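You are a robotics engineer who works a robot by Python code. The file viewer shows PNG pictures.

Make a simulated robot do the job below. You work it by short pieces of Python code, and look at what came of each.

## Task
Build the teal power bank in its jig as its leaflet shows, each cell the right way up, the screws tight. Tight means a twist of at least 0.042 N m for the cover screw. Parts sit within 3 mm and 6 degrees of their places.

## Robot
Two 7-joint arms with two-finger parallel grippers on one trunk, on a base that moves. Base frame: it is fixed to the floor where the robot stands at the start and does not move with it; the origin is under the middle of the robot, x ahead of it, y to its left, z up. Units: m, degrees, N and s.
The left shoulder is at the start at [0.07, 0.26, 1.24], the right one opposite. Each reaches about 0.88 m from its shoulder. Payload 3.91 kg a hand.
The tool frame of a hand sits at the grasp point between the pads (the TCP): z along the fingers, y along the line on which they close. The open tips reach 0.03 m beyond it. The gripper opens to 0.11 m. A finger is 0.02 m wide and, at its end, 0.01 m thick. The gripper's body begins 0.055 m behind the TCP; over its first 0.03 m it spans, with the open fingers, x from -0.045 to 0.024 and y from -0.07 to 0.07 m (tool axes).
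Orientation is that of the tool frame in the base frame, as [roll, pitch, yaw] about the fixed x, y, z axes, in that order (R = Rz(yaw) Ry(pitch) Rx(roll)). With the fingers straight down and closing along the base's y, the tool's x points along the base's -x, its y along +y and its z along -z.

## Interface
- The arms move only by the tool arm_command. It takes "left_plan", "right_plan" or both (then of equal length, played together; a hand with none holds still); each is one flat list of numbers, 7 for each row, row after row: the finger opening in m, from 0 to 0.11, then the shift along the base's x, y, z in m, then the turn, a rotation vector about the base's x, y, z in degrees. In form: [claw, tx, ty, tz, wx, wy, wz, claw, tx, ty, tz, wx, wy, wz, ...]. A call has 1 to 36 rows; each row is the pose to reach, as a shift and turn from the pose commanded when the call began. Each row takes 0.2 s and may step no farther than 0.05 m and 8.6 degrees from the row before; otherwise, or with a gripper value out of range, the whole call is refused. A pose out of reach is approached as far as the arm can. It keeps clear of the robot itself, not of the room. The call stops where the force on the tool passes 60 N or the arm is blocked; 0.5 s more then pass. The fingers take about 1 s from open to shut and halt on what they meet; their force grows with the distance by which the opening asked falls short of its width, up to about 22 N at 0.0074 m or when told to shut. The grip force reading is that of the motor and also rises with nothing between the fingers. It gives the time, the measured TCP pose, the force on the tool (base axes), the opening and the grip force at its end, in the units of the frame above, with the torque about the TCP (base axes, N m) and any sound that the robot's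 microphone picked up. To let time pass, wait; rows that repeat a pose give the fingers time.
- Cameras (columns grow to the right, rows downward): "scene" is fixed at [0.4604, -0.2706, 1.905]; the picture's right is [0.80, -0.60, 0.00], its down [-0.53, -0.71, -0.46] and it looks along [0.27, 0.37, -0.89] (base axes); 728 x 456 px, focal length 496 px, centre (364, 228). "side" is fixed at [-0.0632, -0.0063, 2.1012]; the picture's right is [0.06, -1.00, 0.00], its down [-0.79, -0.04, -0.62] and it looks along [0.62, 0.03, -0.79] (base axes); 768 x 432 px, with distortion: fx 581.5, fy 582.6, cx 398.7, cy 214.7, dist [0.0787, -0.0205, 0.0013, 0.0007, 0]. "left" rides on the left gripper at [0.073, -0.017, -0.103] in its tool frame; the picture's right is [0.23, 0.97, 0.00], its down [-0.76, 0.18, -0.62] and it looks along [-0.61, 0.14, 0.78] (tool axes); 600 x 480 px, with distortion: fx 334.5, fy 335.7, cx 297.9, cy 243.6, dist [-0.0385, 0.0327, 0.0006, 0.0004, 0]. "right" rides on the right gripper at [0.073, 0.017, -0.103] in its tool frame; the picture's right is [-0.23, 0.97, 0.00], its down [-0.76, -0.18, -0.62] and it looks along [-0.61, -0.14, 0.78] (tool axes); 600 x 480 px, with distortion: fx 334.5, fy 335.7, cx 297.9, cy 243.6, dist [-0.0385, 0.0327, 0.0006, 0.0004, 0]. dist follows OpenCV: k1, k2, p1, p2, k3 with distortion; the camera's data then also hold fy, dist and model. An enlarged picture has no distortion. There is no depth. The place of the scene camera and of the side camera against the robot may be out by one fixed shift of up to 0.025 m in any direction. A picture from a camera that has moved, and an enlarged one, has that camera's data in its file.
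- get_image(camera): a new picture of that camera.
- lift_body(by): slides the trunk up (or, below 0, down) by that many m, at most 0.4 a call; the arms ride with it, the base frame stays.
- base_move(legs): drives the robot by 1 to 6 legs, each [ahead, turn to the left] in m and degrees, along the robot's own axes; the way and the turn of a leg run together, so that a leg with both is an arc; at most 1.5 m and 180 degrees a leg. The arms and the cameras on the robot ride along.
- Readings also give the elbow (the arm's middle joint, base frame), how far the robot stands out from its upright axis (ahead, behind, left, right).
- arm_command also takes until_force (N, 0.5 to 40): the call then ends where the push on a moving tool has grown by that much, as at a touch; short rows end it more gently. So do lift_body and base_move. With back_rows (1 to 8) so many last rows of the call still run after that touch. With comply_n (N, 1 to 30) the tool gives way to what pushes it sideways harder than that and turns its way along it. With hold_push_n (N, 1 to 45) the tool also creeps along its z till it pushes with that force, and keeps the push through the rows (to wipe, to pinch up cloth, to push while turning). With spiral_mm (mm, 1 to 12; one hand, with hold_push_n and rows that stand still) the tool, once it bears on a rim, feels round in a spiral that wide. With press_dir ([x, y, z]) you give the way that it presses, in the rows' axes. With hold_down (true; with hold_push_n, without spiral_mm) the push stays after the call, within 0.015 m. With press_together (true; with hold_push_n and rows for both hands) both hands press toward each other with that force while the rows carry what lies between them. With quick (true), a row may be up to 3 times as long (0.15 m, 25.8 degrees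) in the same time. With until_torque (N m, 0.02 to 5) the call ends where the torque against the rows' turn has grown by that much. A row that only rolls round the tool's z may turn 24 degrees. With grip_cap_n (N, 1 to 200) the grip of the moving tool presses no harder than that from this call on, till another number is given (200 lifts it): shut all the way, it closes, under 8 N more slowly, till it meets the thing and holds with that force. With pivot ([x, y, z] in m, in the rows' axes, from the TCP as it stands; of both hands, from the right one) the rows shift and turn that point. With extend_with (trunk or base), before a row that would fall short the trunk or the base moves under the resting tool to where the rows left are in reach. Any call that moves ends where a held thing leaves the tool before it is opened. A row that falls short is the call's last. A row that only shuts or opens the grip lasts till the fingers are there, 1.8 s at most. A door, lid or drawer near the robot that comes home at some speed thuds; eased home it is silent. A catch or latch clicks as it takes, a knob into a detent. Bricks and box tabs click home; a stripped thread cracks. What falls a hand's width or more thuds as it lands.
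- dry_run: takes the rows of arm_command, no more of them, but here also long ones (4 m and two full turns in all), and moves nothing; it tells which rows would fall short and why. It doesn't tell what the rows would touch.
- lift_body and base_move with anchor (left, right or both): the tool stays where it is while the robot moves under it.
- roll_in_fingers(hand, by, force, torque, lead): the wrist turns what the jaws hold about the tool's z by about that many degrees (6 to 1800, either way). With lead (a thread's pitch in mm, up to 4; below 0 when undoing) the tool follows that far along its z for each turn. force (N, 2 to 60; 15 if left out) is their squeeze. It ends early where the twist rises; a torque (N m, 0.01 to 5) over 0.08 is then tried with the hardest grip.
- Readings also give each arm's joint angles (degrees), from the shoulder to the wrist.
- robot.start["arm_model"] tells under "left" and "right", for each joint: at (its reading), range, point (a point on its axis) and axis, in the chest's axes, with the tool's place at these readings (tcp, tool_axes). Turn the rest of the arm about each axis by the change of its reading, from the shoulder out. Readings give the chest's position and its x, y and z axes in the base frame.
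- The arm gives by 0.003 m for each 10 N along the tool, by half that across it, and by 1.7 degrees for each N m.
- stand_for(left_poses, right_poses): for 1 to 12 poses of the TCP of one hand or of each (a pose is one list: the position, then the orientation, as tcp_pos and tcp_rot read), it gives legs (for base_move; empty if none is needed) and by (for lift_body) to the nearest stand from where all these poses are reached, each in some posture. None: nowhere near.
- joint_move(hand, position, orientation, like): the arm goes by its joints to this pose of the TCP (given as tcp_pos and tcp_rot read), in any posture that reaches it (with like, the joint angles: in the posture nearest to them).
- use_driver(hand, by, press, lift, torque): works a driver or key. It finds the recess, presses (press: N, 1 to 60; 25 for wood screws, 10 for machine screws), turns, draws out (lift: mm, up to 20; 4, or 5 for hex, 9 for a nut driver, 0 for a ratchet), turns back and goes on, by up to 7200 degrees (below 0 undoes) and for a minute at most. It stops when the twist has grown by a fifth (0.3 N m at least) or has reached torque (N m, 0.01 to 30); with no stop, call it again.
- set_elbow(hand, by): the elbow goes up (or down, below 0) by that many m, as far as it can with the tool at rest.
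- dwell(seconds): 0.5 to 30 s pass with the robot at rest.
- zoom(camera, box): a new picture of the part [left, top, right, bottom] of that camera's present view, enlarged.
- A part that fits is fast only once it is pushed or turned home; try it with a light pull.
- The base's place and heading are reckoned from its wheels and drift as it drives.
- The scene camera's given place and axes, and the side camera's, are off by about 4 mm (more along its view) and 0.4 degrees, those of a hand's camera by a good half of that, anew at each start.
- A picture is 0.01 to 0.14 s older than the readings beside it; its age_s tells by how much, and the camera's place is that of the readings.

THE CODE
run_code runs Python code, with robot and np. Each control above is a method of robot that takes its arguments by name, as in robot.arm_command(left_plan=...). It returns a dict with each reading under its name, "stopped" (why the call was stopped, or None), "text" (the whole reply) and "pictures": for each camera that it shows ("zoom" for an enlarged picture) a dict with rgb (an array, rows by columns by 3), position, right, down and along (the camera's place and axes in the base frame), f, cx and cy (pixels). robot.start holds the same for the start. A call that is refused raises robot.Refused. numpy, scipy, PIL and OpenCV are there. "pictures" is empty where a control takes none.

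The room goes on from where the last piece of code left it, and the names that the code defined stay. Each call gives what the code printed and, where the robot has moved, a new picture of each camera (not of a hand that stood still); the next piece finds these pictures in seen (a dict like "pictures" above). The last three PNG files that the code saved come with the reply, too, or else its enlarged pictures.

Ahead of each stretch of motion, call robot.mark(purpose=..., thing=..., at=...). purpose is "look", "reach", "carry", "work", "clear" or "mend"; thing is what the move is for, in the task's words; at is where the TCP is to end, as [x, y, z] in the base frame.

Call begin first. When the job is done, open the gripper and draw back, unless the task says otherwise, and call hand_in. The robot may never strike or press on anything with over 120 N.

Request:
begin()

```text
The code runs in /workdir/runs/start0.
time: 0.0
left_tcp_pos: [0.5473, 0.3241, 1.141]
left_tcp_rot: [180.0, -0.1, -180.0]
left_ft_force: [-1.0, 0.0, 0.3]
left_moment: [-0.02, 0.0, 0.01]
left_width: 0.1098
left_grip_force: 0.0
left_joint angles: [123.9, 35.7, -116.7, 92.2, -83.6, 26.7, 141.5]
left_elbow: [0.3447, 0.4606, 1.4078]
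right_tcp_pos: [0.2984, -0.1022, 1.1955]
right_tcp_rot: [179.8, 0.1, 180.0]
right_ft_force: [-0.4, 0.0, -0.5]
right_moment: [0.0, 0.01, -0.02]
right_width: 0.1103
right_grip_force: 0.0
right_joint angles: [137.1, 18.7, -90.0, 138.3, -61.9, 39.4, -140.1]
right_elbow: [0.3201, -0.3519, 1.5113]
trunk travel left (down, up): [-0.75, 0.19]
robot x, y, heading: [-0.0022, -0.0017, -0.0]
stands out: [0.602, 0.284, 0.54, 0.42]
chest position: [0.0001, 0.0007, 1.2404]
chest axes: [[1.0, 0.0, -0.0002], [0.0, 1.0, -0.0001], [0.0002, 0.0001, 1.0]]
at 0 s; pictures: scene, right, left, side
```

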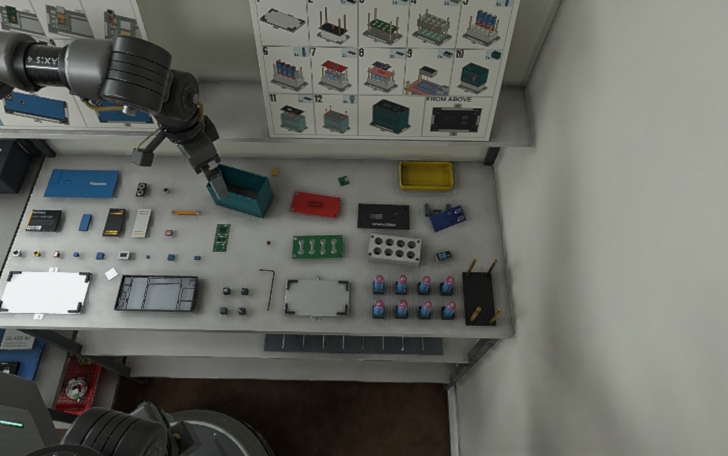

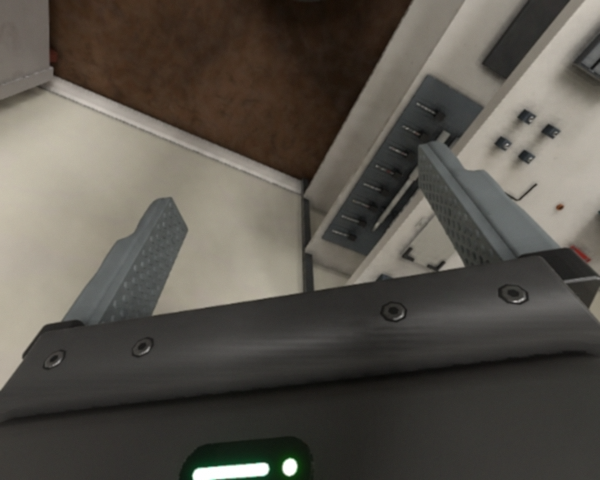

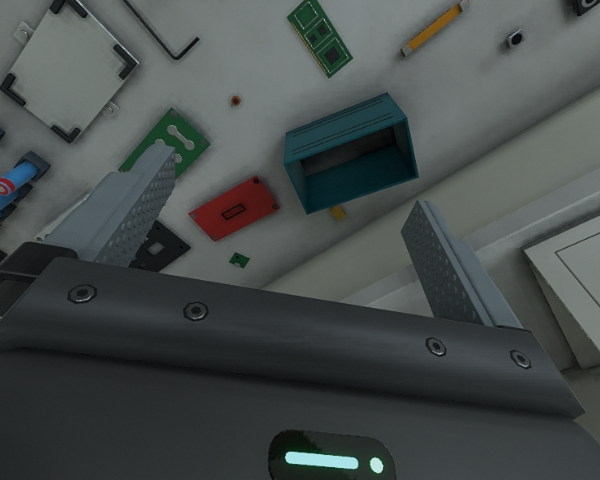

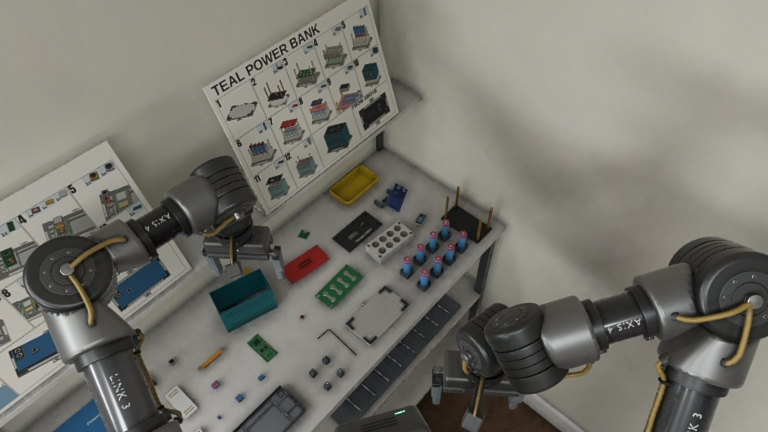

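```python
from PIL import Image
import cv2, json
def save(p,name,scale=1):
    im=Image.fromarray(np.asarray(p['rgb']).astype(np.uint8))
    if scale!=1: im=im.resize((int(im.width*scale),int(im.height*scale)),Image.LANCZOS)
    im.save(name)
print(robot.start.keys())
print({k:{kk:vv for kk,vv in v.items() if kk!='rgb'} for k,v in robot.start['pictures'].items()})
print(robot.start['arm_model'])
z=robot.zoom(camera='scene',box=[250,0,520,145])
print(z['text']); print({kk:vv for kk,vv in z['pictures']['zoom'].items() if kk!='rgb'}, z['pictures']['zoom']['rgb'].shape)
z=robot.zoom(camera='side',box=[195,0,415,220])
```

```text
dict_keys(['stopped', 'text', 'time', 'left_tcp_pos', 'left_tcp_rot', 'left_ft_force', 'left_moment', 'left_width', 'left_grip_force', 'left_joint angles', 'left_elbow', 'right_tcp_pos', 'right_tcp_rot', 'right_ft_force', 'right_moment', 'right_width', 'right_grip_force', 'right_joint angles', 'right_elbow', 'trunk travel left (down, up)', 'robot x, y, heading', 'stands out', 'chest position', 'chest axes', 'pictures', 'arm_model'])
{'scene': {'position': array([ 0.4604, -0.2706,  1.905 ]), 'right': array([ 0.8001, -0.5999,  0.    ]), 'down': array([-0.5337, -0.7118, -0.4566]), 'along': array([ 0.2739,  0.3653, -0.8897]), 'f': 496.2, 'cx': 364.0, 'cy': 228.0, 'age_s': 0.106}, 'right': {'position': array([ 0.2261, -0.0865,  1.2983]), 'right': array([0.2263, 0.9741, 0.0035]), 'down': array([ 0.7608, -0.1789,  0.6239]), 'along': array([ 0.6084, -0.1385, -0.7815]), 'f': 334.5, 'cx': 297.9, 'cy': 243.6, 'fy': 335.7, 'dist': array([-0.0385,  0.0327,  0.0006,  0.0004,  0.    ]), 'model': 'radial', 'age_s': 0.042}, 'left': {'position': array([0.4751, 0.3086, 1.2422]), 'right': array([-0.2259,  0.9742, -0.0013]), 'down': array([0.7617, 0.1775, 0.623 ]), 'along':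 array([ 0.6072,  0.1398, -0.7822]), 'f': 334.5, 'cx': 297.9, 'cy': 243.6, 'fy': 335.7, 'dist': array([-0.0385,  0.0327,  0.0006,  0.0004,  0.    ]), 'model': 'radial', 'age_s': 0.024}, 'side': {'position': array([-0.0632, -0.0063,  2.1012]), 'right': array([ 0.0556, -0.9985,  0.    ]), 'down': array([-0.7853, -0.0437, -0.6176]), 'along': array([ 0.6167,  0.0343, -0.7865]), 'f': 581.5, 'cx': 398.7, 'cy': 214.7, 'fy': 582.6, 'dist': array([ 0.0787, -0.0205,  0.0013,  0.0007,  0.    ]), 'model': 'radial', 'age_s': 0.051}}
{'left': {'at': [123.87, 35.75, -116.67, 92.15, -83.65, 26.67, 141.48], 'range': [[-66.0, 170.0], [-23.0, 147.0], [-147.0, 147.0], [2.0, 144.0], [-84.0, 84.0], [-115.0, 115.0], [-172.0, 172.0]], 'point': [[0.0698, 0.1877, 0.0001], [0.0698, 0.26, 0.0001], [0.1463, 0.3264, 0.0515], [0.346, 0.4586, 0.1688], [0.5203, 0.3026, 0.1598], [0.5476, 0.3243, 0.0906], [0.5476, 0.3243, 0.0356]], 'axis': [[0.0, -1.0, -0.0001], [-0.5574, -0.0001, 0.8302], [-0.6738, -0.5842, -0.4525], [0.2804, 0.3644, -0.888], [-0.699, -0.5565, -0.4491], [-0.6228, 0.7824, -0.0002], [-0.0003, 0.0, 1.0]], 'slides': [False, False, False, False, False, False, False], 'tcp': [0.5476, 0.3242, -0.0994], 'tool_axes': [[-1.0, 0.0001, -0.0003], [0.0001, 1.0, 0.0], [0.0003, 0.0, -1.0]]}, 'right': {'at': [137.13, 18.73, -90.04, 138.32, -61.88, 39.41, -140.14], 'range': [[-66.0, 170.0], [-23.0, 147.0], [-147.0, 147.0], [2.0, 144.0], [-84.0, 84.0], [-115.0, 115.0], [-172.0, 172.0]], 'point': [[0.0698, -0.1879, 0.0001], [0.0698, -0.2603, 0.0001], [0.1429, -0.2967, 0.0789], [0.3204, -0.3524, 0.27], [0.2608, -0.1353, 0.2057], [0.2987, -0.1035, 0.1459], [0.2987, -0.1034, 0.0909]], 'axis': [[0.0, -1.0, -0.0001], [0.733, 0.0001, -0.6802], [0.6442, -0.3211, 0.6942], [-0.7328, 0.0006, 0.6804], [0.5919, 0.4939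, 0.637], [-0.6414, 0.7672, 0.0012], [0.0013, 0.0027, -1.0]], 'slides': [False, False, False, False, False, False, False], 'tcp': [0.2989, -0.103, -0.0441], 'tool_axes': [[-1.0, -0.0006, -0.0013], [-0.0006, 1.0, 0.0027], [0.0013, 0.0027, -1.0]]}}
2.70 times; it has an f, cx and cy of its own
{'position': array([ 0.4604, -0.2706,  1.905 ]), 'right': array([ 0.8001, -0.5999,  0.    ]), 'down': array([-0.5337, -0.7118, -0.4566]), 'along': array([ 0.2739,  0.3653, -0.8897]), 'f': 1337.9, 'cx': 307.4, 'cy': 614.8, 'age_s': 0.106} (456, 728, 3)
at 0 s; pictures: 002_zoom.png, 003_zoom.png
```

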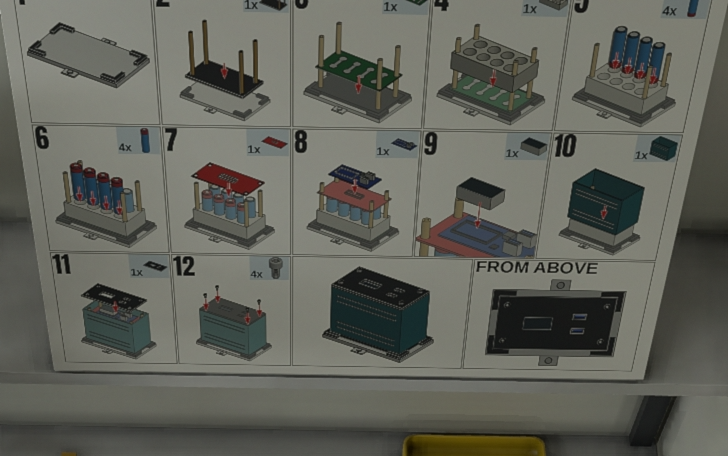

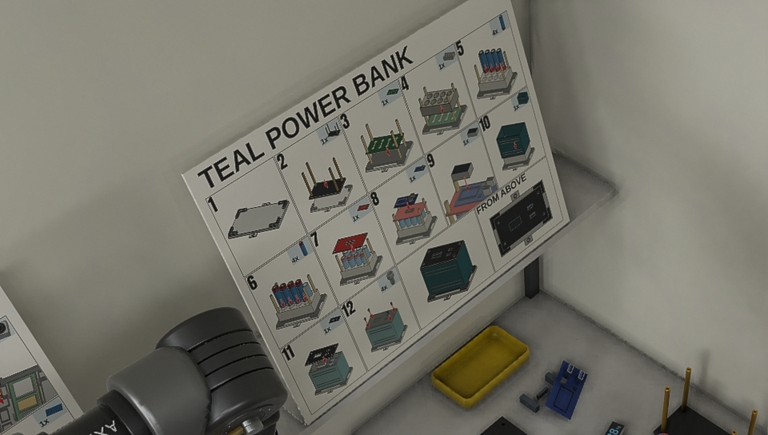

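```python
def Z(cam,box,name=None,gain=1.0):
    z=robot.zoom(camera=cam,box=box)
    p=z['pictures']['zoom']
    return p
def bright(p,g=1.5):
    return np.clip(p['rgb'].astype(float)*g,0,255).astype(np.uint8)
def montage(ims,name,cols=2):
    h=max(i.shape[0] for i in ims); w=max(i.shape[1] for i in ims)
    rows=(len(ims)+cols-1)//cols
    M=np.zeros((rows*h,cols*w,3),np.uint8)
    for k,i in enumerate(ims):
        M[(k//cols)*h:(k//cols)*h+i.shape[0],(k%cols)*w:(k%cols)*w+i.shape[1]]=i
    Image.fromarray(M).save(name)
ims=[bright(Z('scene',b)) for b in [[255,0,365,60],[355,0,465,60],[410,0,520,60],[255,42,365,102]]]
montage(ims,'a.png')
ims=[bright(Z('scene',b)) for b in [[355,42,465,102],[400,42,510,102],[262,85,372,145],[355,85,500,145]]]
montage(ims,'b.png')
```

```text
at 0 s; pictures: a.png, b.png
```

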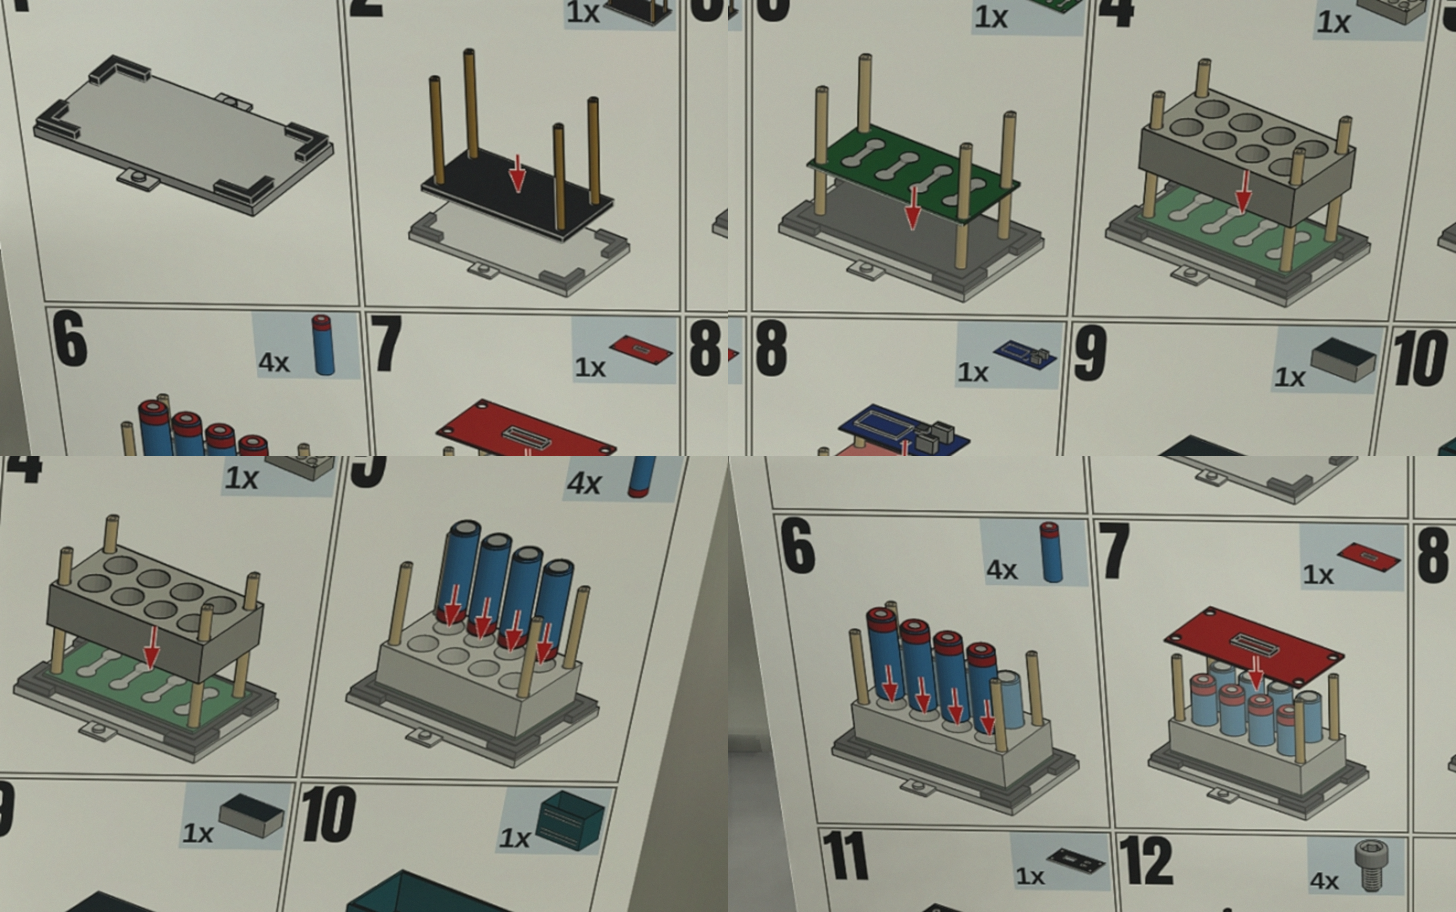

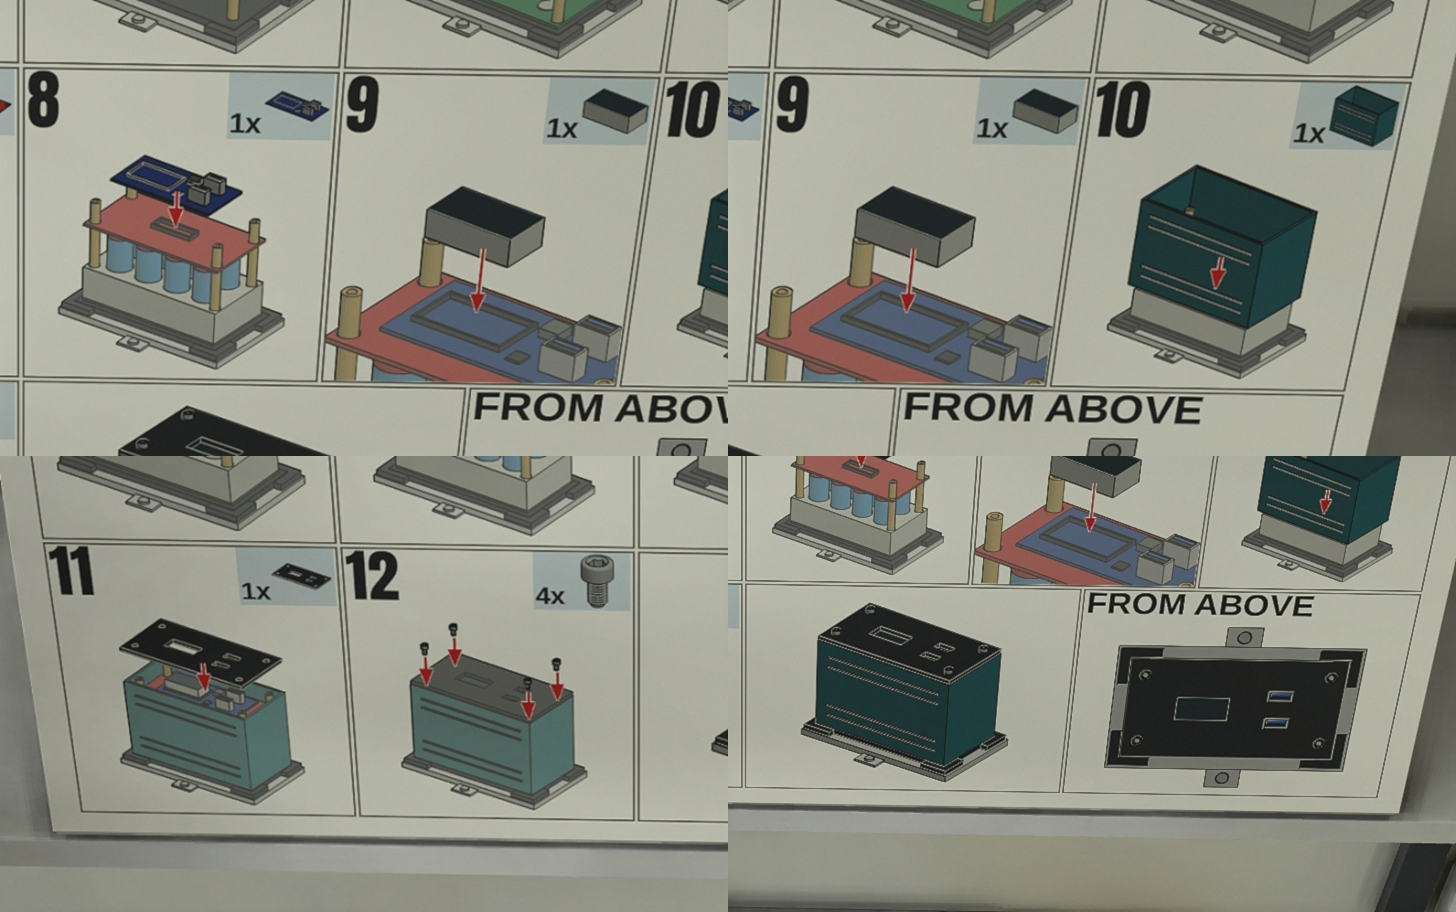

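```python
ims=[bright(Z('scene',b),1.3) for b in [[355,235,515,335],[355,155,515,255],[205,235,365,335],[205,155,365,255]]]
montage(ims,'a.png')
ims=[bright(Z('scene',b),1.3) for b in [[415,195,485,240],[420,238,490,282],[205,280,275,324],[365,270,465,332]]]
montage(ims,'b.png')
ims=[bright(Z('side',b),1.3) for b in [[390,180,510,300],[320,160,440,280],[300,250,420,370],[200,235,340,365]]]
montage(ims,'c.png')
```

```text
at 0 s; pictures: a.png, b.png, c.png
```

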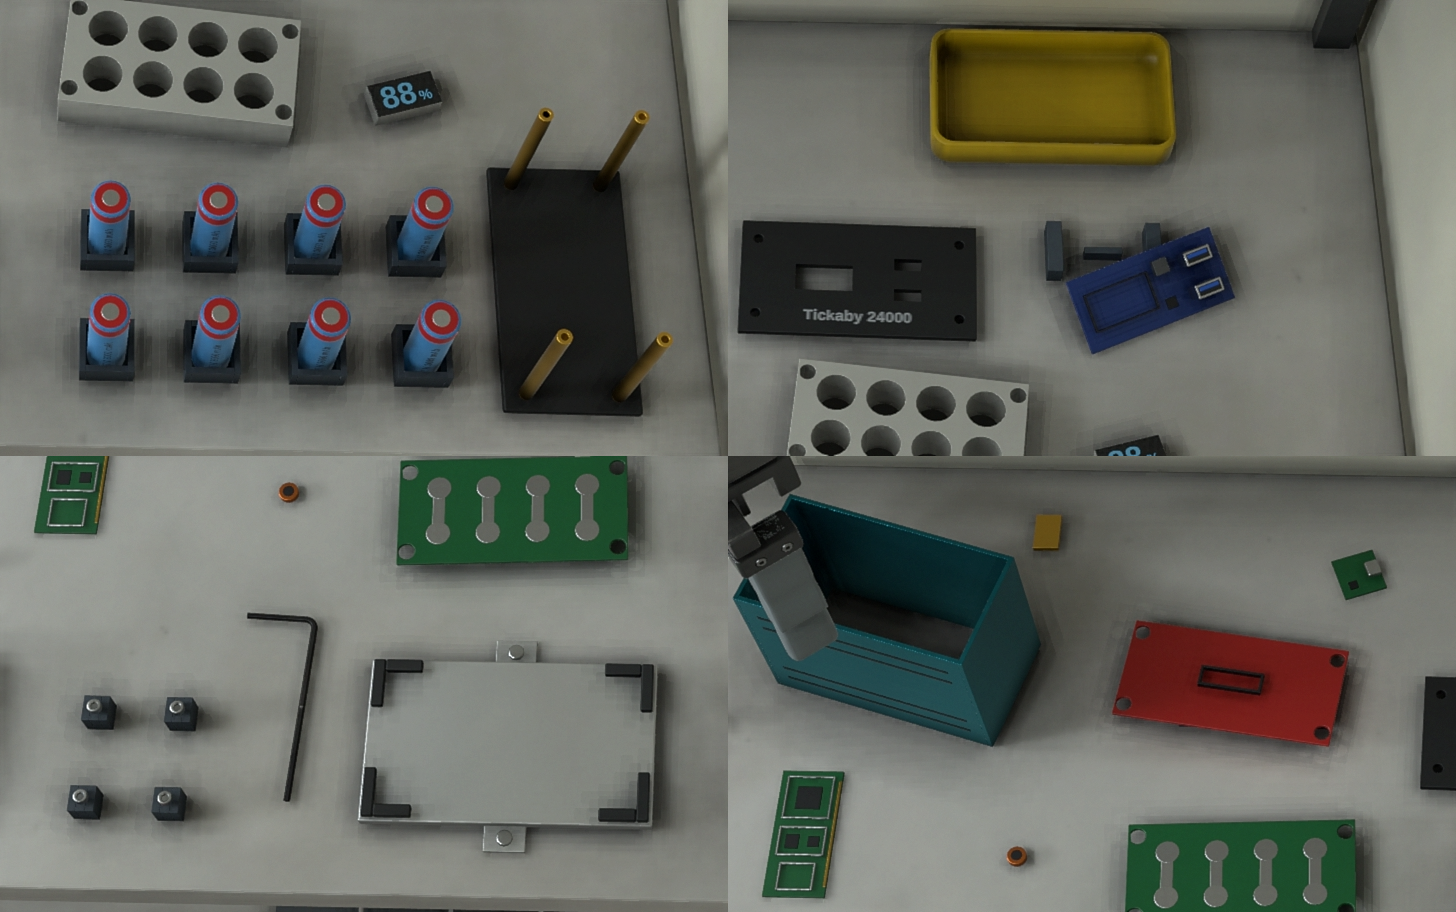

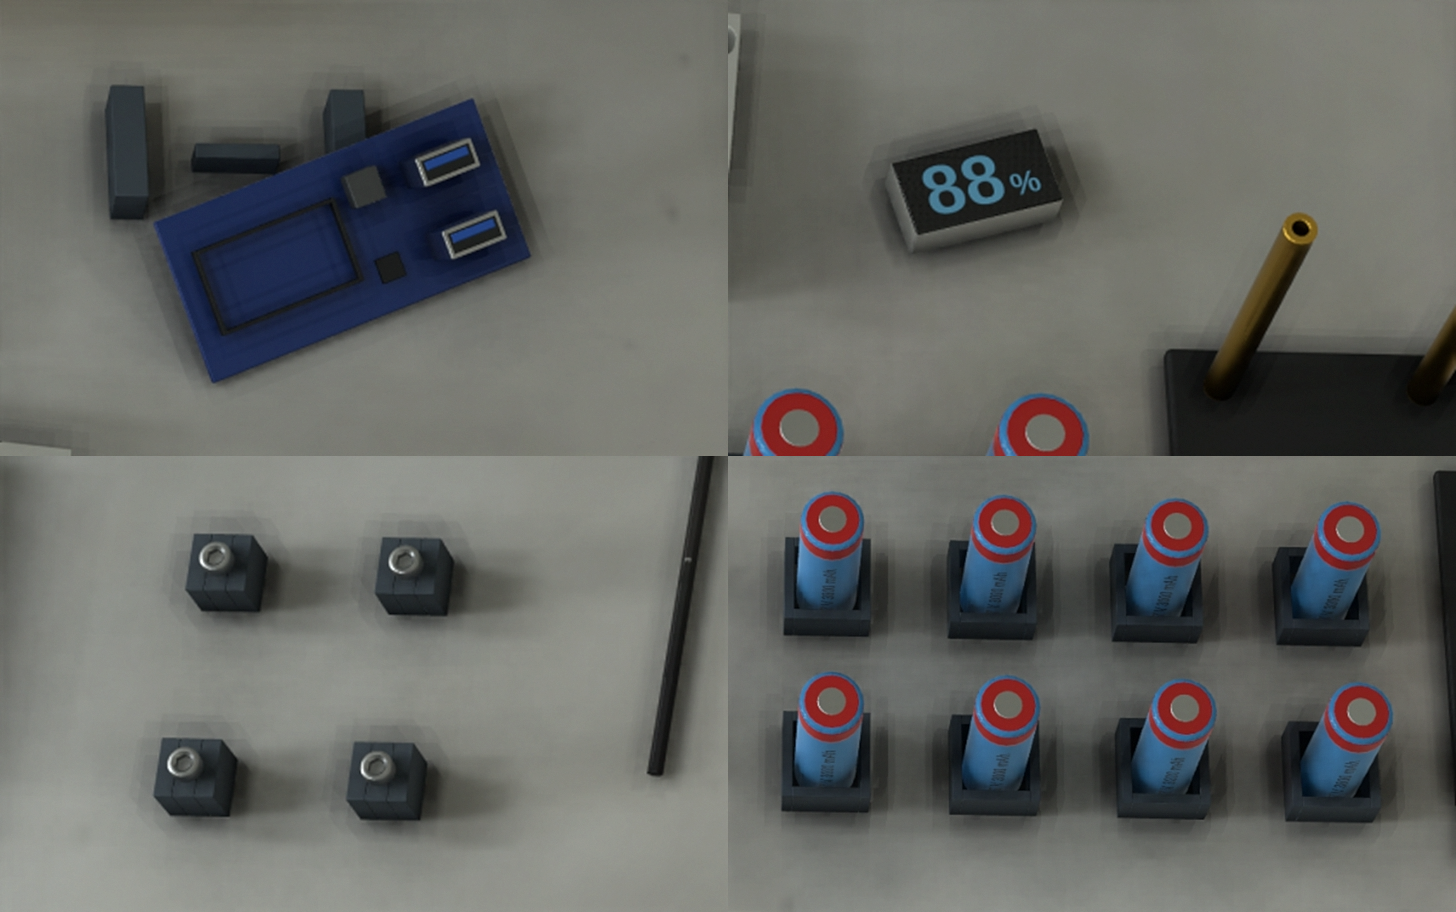

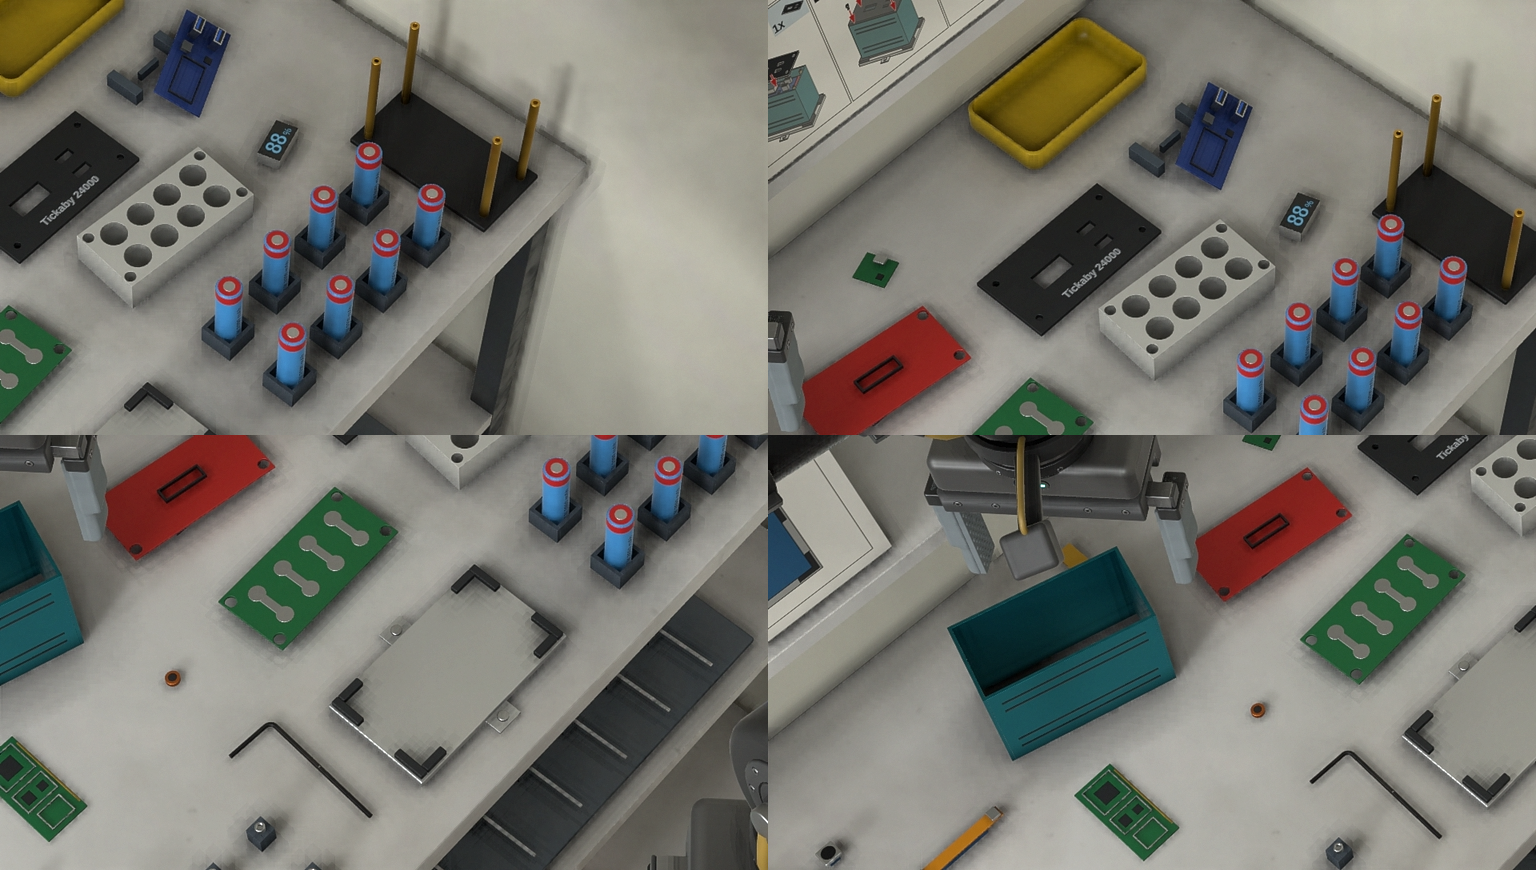

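```python
from scipy.spatial.transform import Rotation as Rot
from scipy.optimize import least_squares
np.set_printoptions(precision=4,suppress=True,linewidth=150)
def camR(p): return np.array([p['right'],p['down'],p['along']],float)
def ray(p,u,v):
    fy=p.get('fy',p['f'])
    if p.get('dist') is not None:
        K=np.array([[p['f'],0,p['cx']],[0,fy,p['cy']],[0,0,1]])
        x,y=cv2.undistortPoints(np.array([[[u,v]]],float),K,np.array(p['dist']))[0,0]
    else: x,y=(u-p['cx'])/p['f'],(v-p['cy'])/fy
    d=camR(p).T@np.array([x,y,1.]); return np.array(p['position'],float),d/np.linalg.norm(d)
def proj(p,X):
    X=np.atleast_2d(X); c=(X-p['position'])@camR(p).T
    x,y=c[:,0]/c[:,2],c[:,1]/c[:,2]
    if p.get('dist') is not None:
        k1,k2,p1,p2,k3=p['dist']; r2=x*x+y*y; s=1+k1*r2+k2*r2**2+k3*r2**3
        x,y=x*s+2*p1*x*y+p2*(r2+2*x*x), y*s+p1*(r2+2*y*y)+2*p2*x*y
    return np.stack([x*p['f']+p['cx'],y*p.get('fy',p['f'])+p['cy']],1)
def onz(p,u,v,z):
    o,d=ray(p,u,v); return o+d*(z-o[2])/d[2]
def tri(rays):
    A=np.zeros((3,3));b=np.zeros(3)
    for o,d in rays:
        M=np.eye(3)-np.outer(d,d);A+=M;b+=M@o
    X=np.linalg.solve(A,b)
    return X,[np.linalg.norm(np.cross(X-o,d)) for o,d in rays]
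L1=Z('left',[0,0,200,160]); L2=Z('left',[160,60,360,280]); R1=Z('right',[440,80,600,230]);R2=Z('right',[340,190,480,290])
montage([bright(L1,1.3),bright(L2,1.3),bright(R1,1.),bright(R2,1.)],'a.png')
for p in (L1,L2,R1,R2): print(p['rgb'].shape,p['f'],p['cx'],p['cy'])
S1=Z('scene',[245,255,365,330]); D1=Z('side',[305,275,425,355])
montage([bright(S1,1.3),bright(D1,1.3)],'b.png')
print(S1['rgb'].shape,D1['rgb'].shape)
```

```text
(479, 600, 3) 987.8 889.6 726.1
(479, 600, 3) 722.2 383.0 399.9
(479, 600, 3) 1058.1 -379.4 521.9
(479, 600, 3) 1418.1 -178.8 254.8
(456, 728, 3) (435, 768, 3)
at 0 s; pictures: a.png, b.png
```

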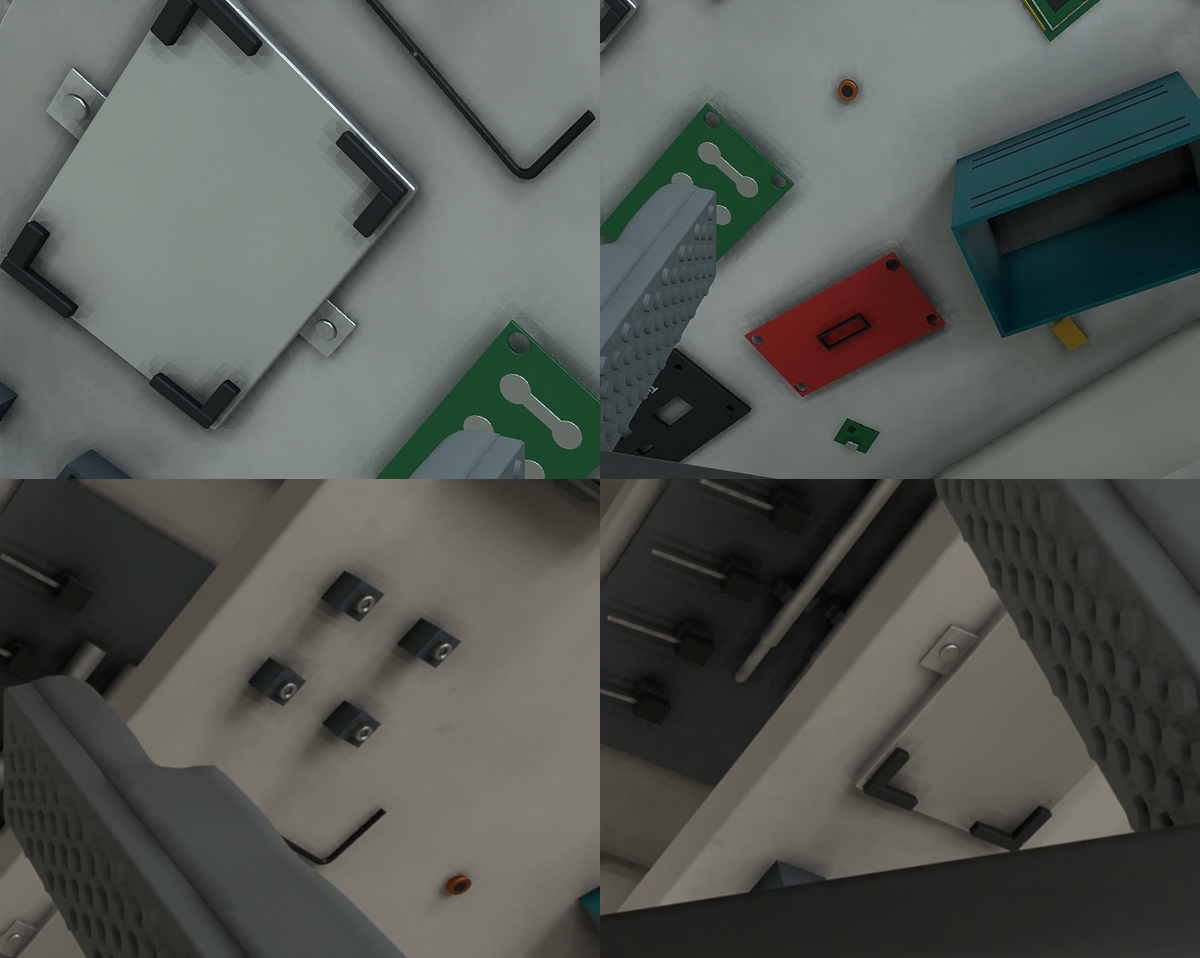

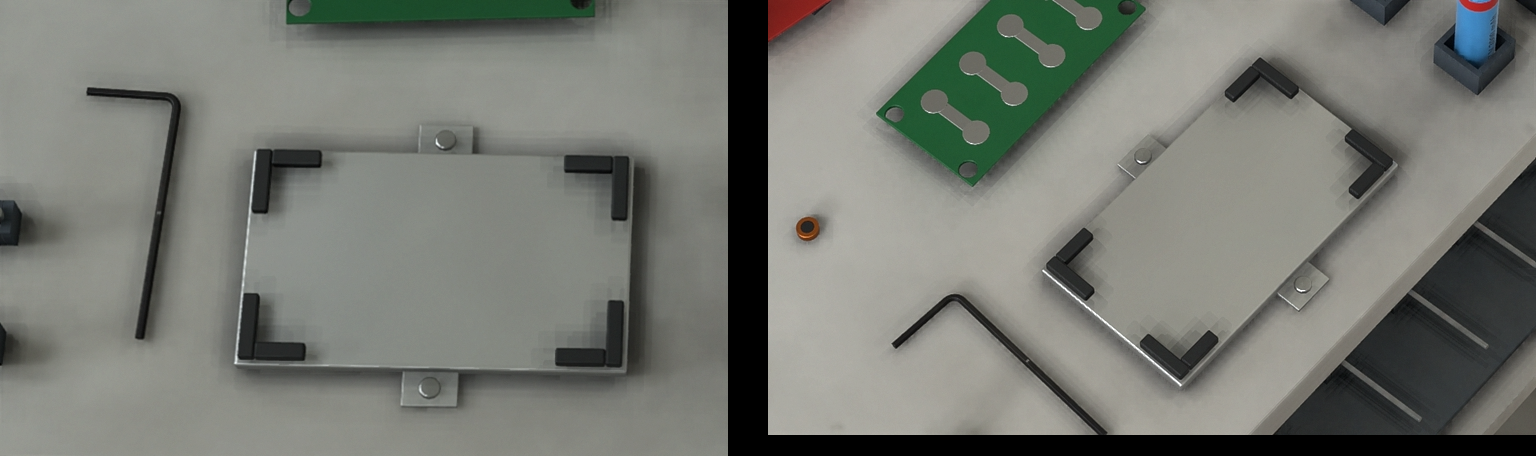

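```python
pts={
 'boltF':[(L1,76,106),(R2,349,652-479),(S1,429,387),(D1,1302-768,284)],
 'boltB':[(L1,324,328),None,(S1,444,140),(D1,1143-768,156)],
 'keytip':[(L1,592,114),(R1,382,812-479),(S1,88,91),(D1,895-768,345)],
 'orange':[(L2,847-600,91),(R1,459,885-479),None,(D1,807-768,227)],
}
for k,v in pts.items():
    hs=[ray(*a) for a in v[:2] if a]; fs=[ray(*a) for a in v[2:] if a]
    print(k,'hand',tri(hs) if len(hs)>1 else None,'fixed',tri(fs) if len(fs)>1 else None)
U1=Z('scene',[255,320,455,370]);U2=Z('side',[330,290,470,420]);U3=Z('right',[310,60,490,270])
montage([bright(U1,1.8),bright(U2,1.8),bright(U3,1.8)],'a.png')
```

```text
boltF hand (array([0.584 , 0.0444, 0.8447]), [np.float64(0.0022973267162178087), np.float64(0.002297326716217774)]) fixed (array([0.5656, 0.0417, 0.8752]), [np.float64(0.0018965954951098015), np.float64(0.0018965954951097755)])
boltB hand None fixed (array([0.6223, 0.1146, 0.8769]), [np.float64(0.0019869225474862663), np.float64(0.0019869225474862)])
keytip hand (array([0.5468, 0.2172, 0.8448]), [np.float64(0.002921253170396896), np.float64(0.0029212531703967687)]) fixed (array([0.5285, 0.2104, 0.874 ]), [np.float64(0.0019112136665119027), np.float64(0.0019112136665118097)])
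orange hand (array([0.5994, 0.2623, 0.8465]), [np.float64(0.0022281992000866392), np.float64(0.002228199200086631)]) fixed None
at 0 s; pictures: a.png
```

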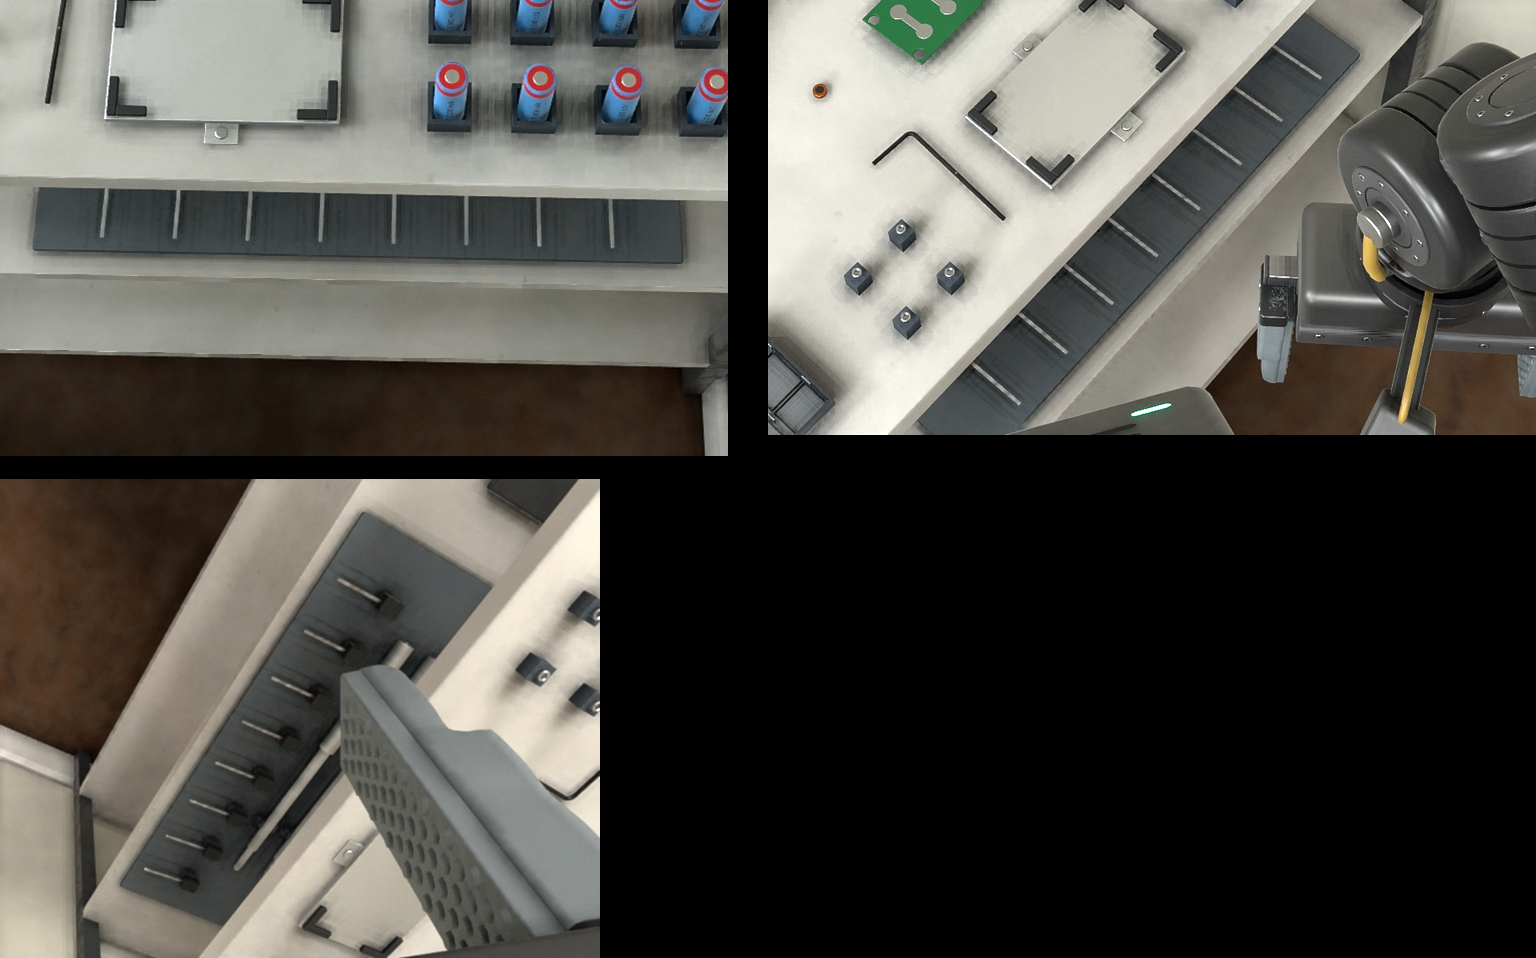

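```python
S2=Z('scene',[205,225,365,325]); D2=Z('side',[270,280,430,400])
L3=Z('left',[180,160,300,256]); S3=Z('scene',[280,165,380,228]); D3=Z('side',[270,220,350,290])
S4=Z('scene',[205,275,285,325]); D4=Z('side',[295,345,365,395]); R4=Z('right',[485,95,585,175])
montage([bright(S4,1.3),bright(D4,1.3),bright(R4,1.2),bright(L3,1.3)],'a.png')
montage([bright(S3,1.3),bright(D3,1.3),bright(S2,1.3),bright(D2,1.3)],'b.png')
```

```text
at 0 s; pictures: a.png, b.png
```

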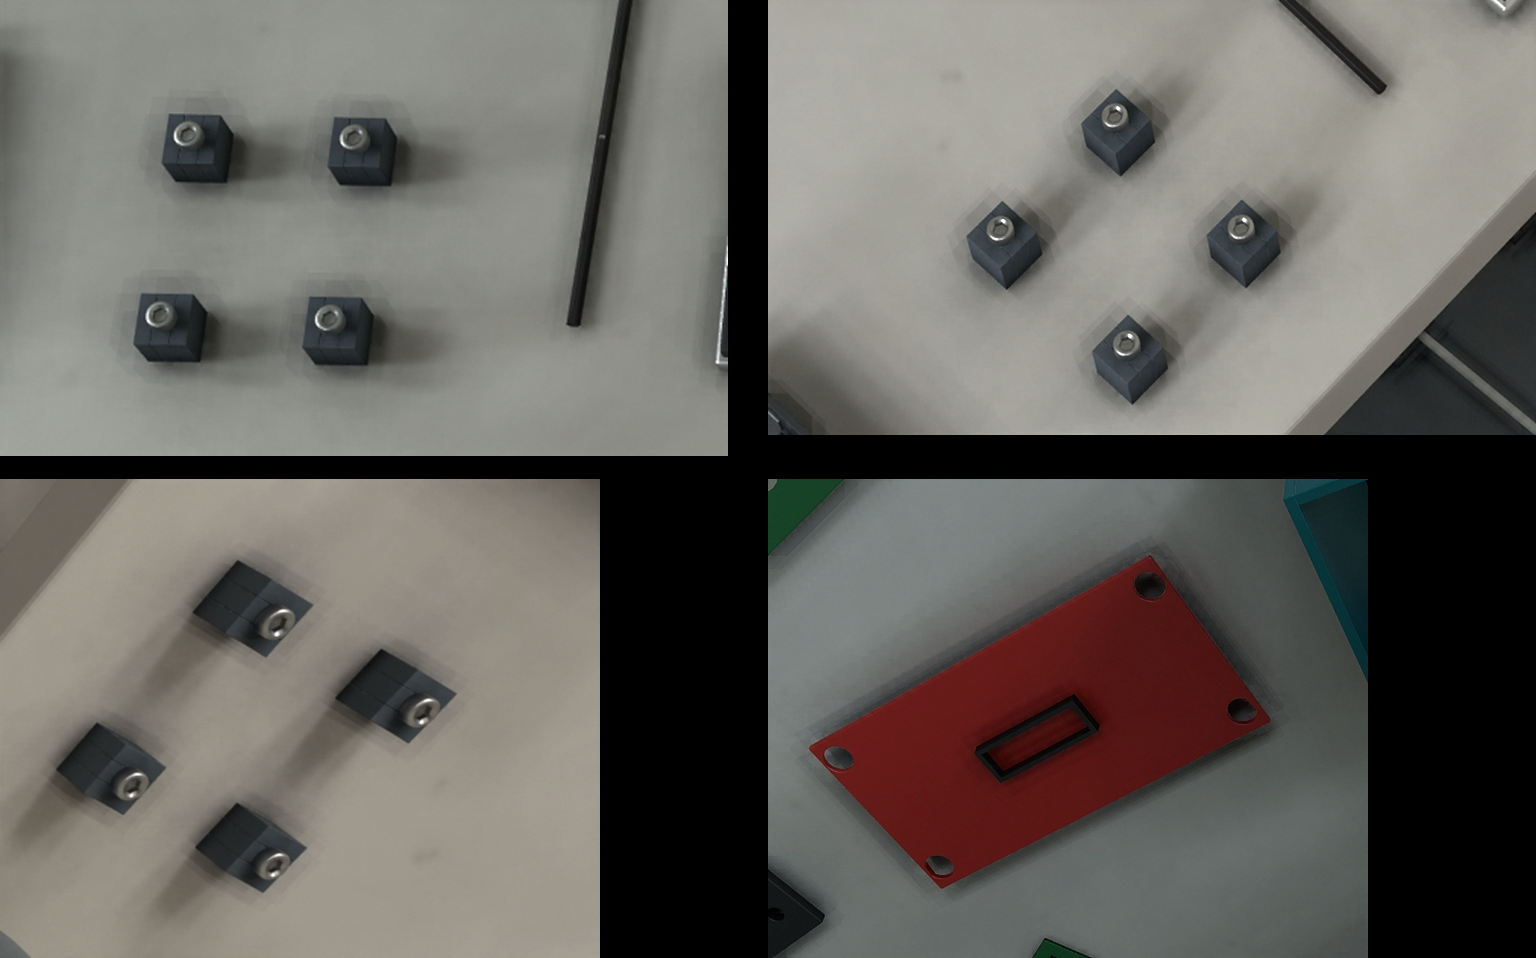

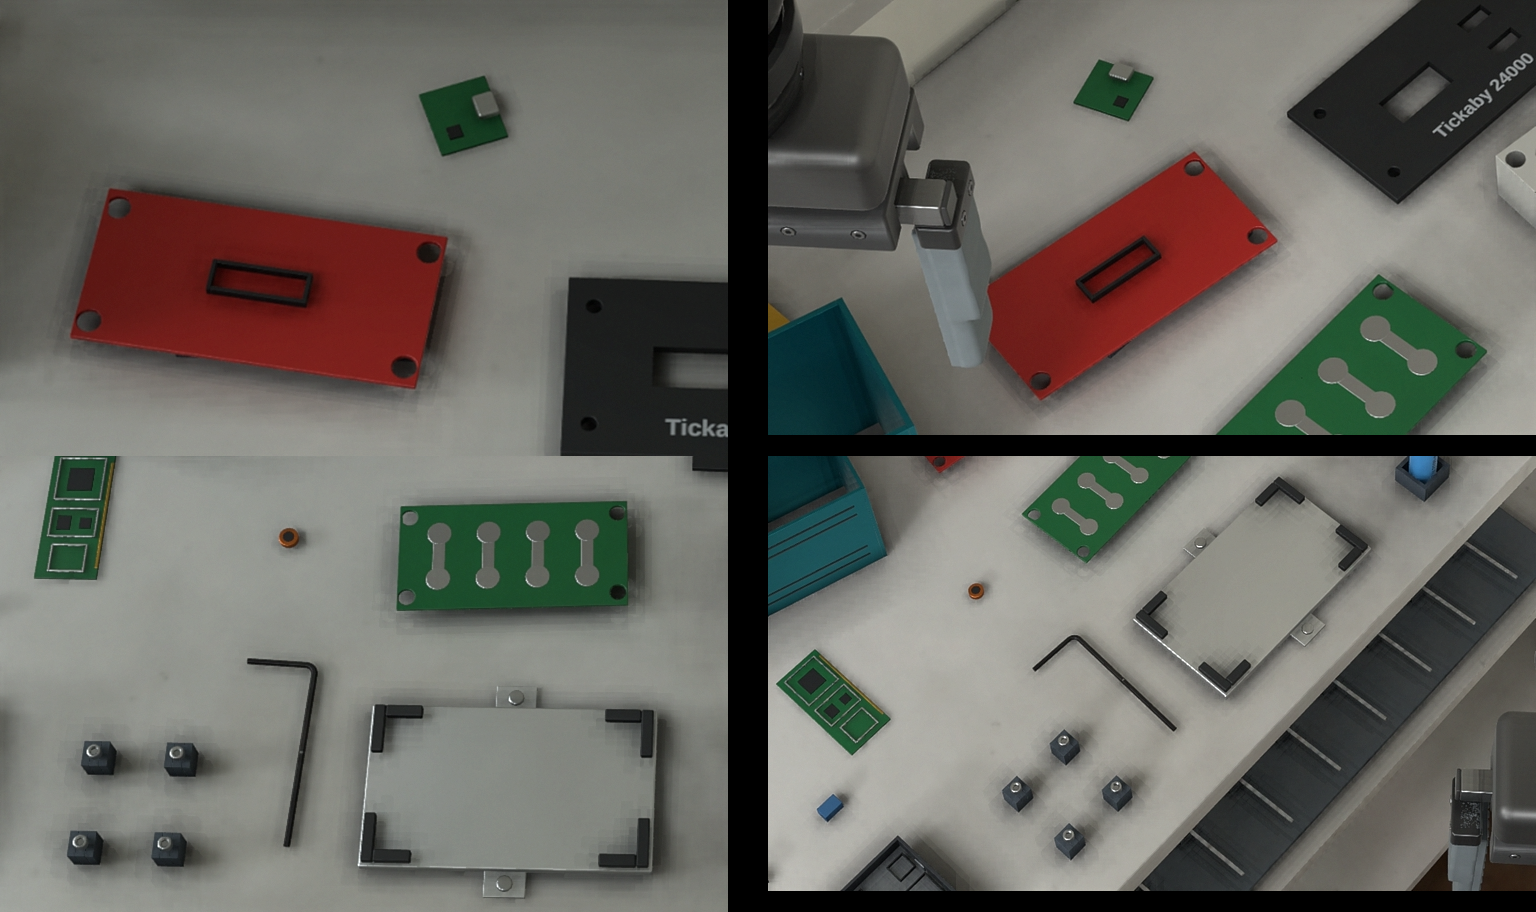

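```python
def T(p,name): p['name']=name; return p
for p in (L1,L2,L3): T(p,'left')
for p in (R1,R2,R4): T(p,'right')
for p in (S1,S2,S3,S4): T(p,'scene')
for p in (D1,D2,D3,D4): T(p,'side')
obs={
 'boltF':[(L1,76,106),(R2,349,652-479),(S1,429,387),(D1,1302-768,284)],
 'boltB':[(L1,324,328),(S1,444,140),(D1,1143-768,156)],
 'keytip':[(L1,592,114),(R1,382,812-479),(S1,88,91),(D1,895-768,345)],
 'orange':[(L2,847-600,91),(R1,459,885-479),(S2,289,536-456),(D1,807-768,227)],
 'sBL':[(S4,187,134),(D4,999-768,228),(R4,424,713-479)],
 'sBR':[(S4,353,137),(D4,1114-768,115),(R4,274,865-479)],
 'sFL':[(S4,159,315),(D4,1126-768,343),(R4,278,624-479)],
 'sFR':[(S4,329,318),(D4,1241-768,227),(R4,133,785-479)],
 'rFL':[(S3,88,320),(D3,1040-768,380),(L3,1150-768,585-479)],
 'rFR':[(S3,403,366),(D3,1257-768,235),(L3,839-768,757-479)],
 'rBR':[(S3,428,252),(D3,1194-768,167),(L3,939-768,866-479)],
 'rBL':[(S3,119,207),(L3,1242-768,711-479)],
 'gFL':[(S2,406,597-456),(D1,967-768,169),(L1,518,342)],
}
def corr(p,dp,dr):
    q=dict(p); Rm=Rot.from_rotvec(dr).as_matrix()
    C=camR(p); C2=Rm@C   # rotation in the camera's own axes
    q['position']=np.array(p['position'])+C.T@dp
    q['right'],q['down'],q['along']=C2
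    return q
names=['scene','side','left','right']
def unpack(x): return {n:(x[3+6*i:6+6*i],x[6+6*i:9+6*i]) for i,n in enumerate(names)}
def cc(p,x):
    dp,dr=unpack(x)[p['name']]; q=corr(p,dp,dr)
    if p['name'] in('scene','side'): q['position']=q['position']+x[:3]
    return q
keys=list(obs)
def res(x):
    r=list(x[:3]/0.015)
    for i,n in enumerate(names):
        s=1 if i<2 else .6
        r+=list(x[3+6*i:6+6*i]/(np.array([.003,.003,.006])*s))+list(x[6+6*i:9+6*i]/np.radians(.3*s))
    for j,k in enumerate(keys):
        X=x[27+3*j:30+3*j]
        for p,u,v in obs[k]: r+=list((proj(cc(p,x),X)[0]-[u,v])/1.0)
    return np.array(r)
x0=np.zeros(27+3*len(keys))
for j,k in enumerate(keys): x0[27+3*j:30+3*j]=tri([ray(*a) for a in obs[k]])[0]
sol=least_squares(res,x0,x_scale=1e-3); CAL=sol.x[:27]
print(sol.cost,CAL[:3]);print(CAL[3:].reshape(4,6)*[1e3,1e3,1e3,57.3,57.3,57.3])
for j,k in enumerate(keys): print(k,sol.x[27+3*j:30+3*j])
P=dict(zip(keys,sol.x[27:].reshape(-1,3)))
d=P['boltB']-P['boltF'];print(np.degrees(np.arctan2(d[1],d[0])),np.linalg.norm(d))
```

```text
9.570507522446995 [ 0.0118  0.0034 -0.0059]
[[ 0.9969 -0.307   0.0211  0.123  -0.2624 -0.1796]
 [-0.5388  0.5924  0.0253  0.2731 -0.1063 -0.1413]
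 [-0.7049  1.0221 -1.5978  0.0677  0.0497 -0.0078]
 [ 0.3004 -1.29    0.316  -0.0472 -0.1989  0.1926]]
boltF [0.5821 0.0455 0.8471]
boltB [0.6402 0.1198 0.8481]
keytip [0.545  0.2174 0.8458]
orange [0.5978 0.2628 0.8476]
sBL [0.4593 0.2152 0.8622]
sBR [0.4909 0.1903 0.8618]
sFL [0.4311 0.1794 0.8621]
sFR [0.4628 0.1546 0.8618]
rFL [0.6893 0.3011 0.8546]
rFR [0.7629 0.2238 0.8544]
rBR [0.795  0.2541 0.8549]
rBL [0.7219 0.3315 0.8545]
gFL [0.626  0.1953 0.8548]
51.957575355230006 0.09431950081524841
at 0 s; pictures: none, as the robot has not moved
```

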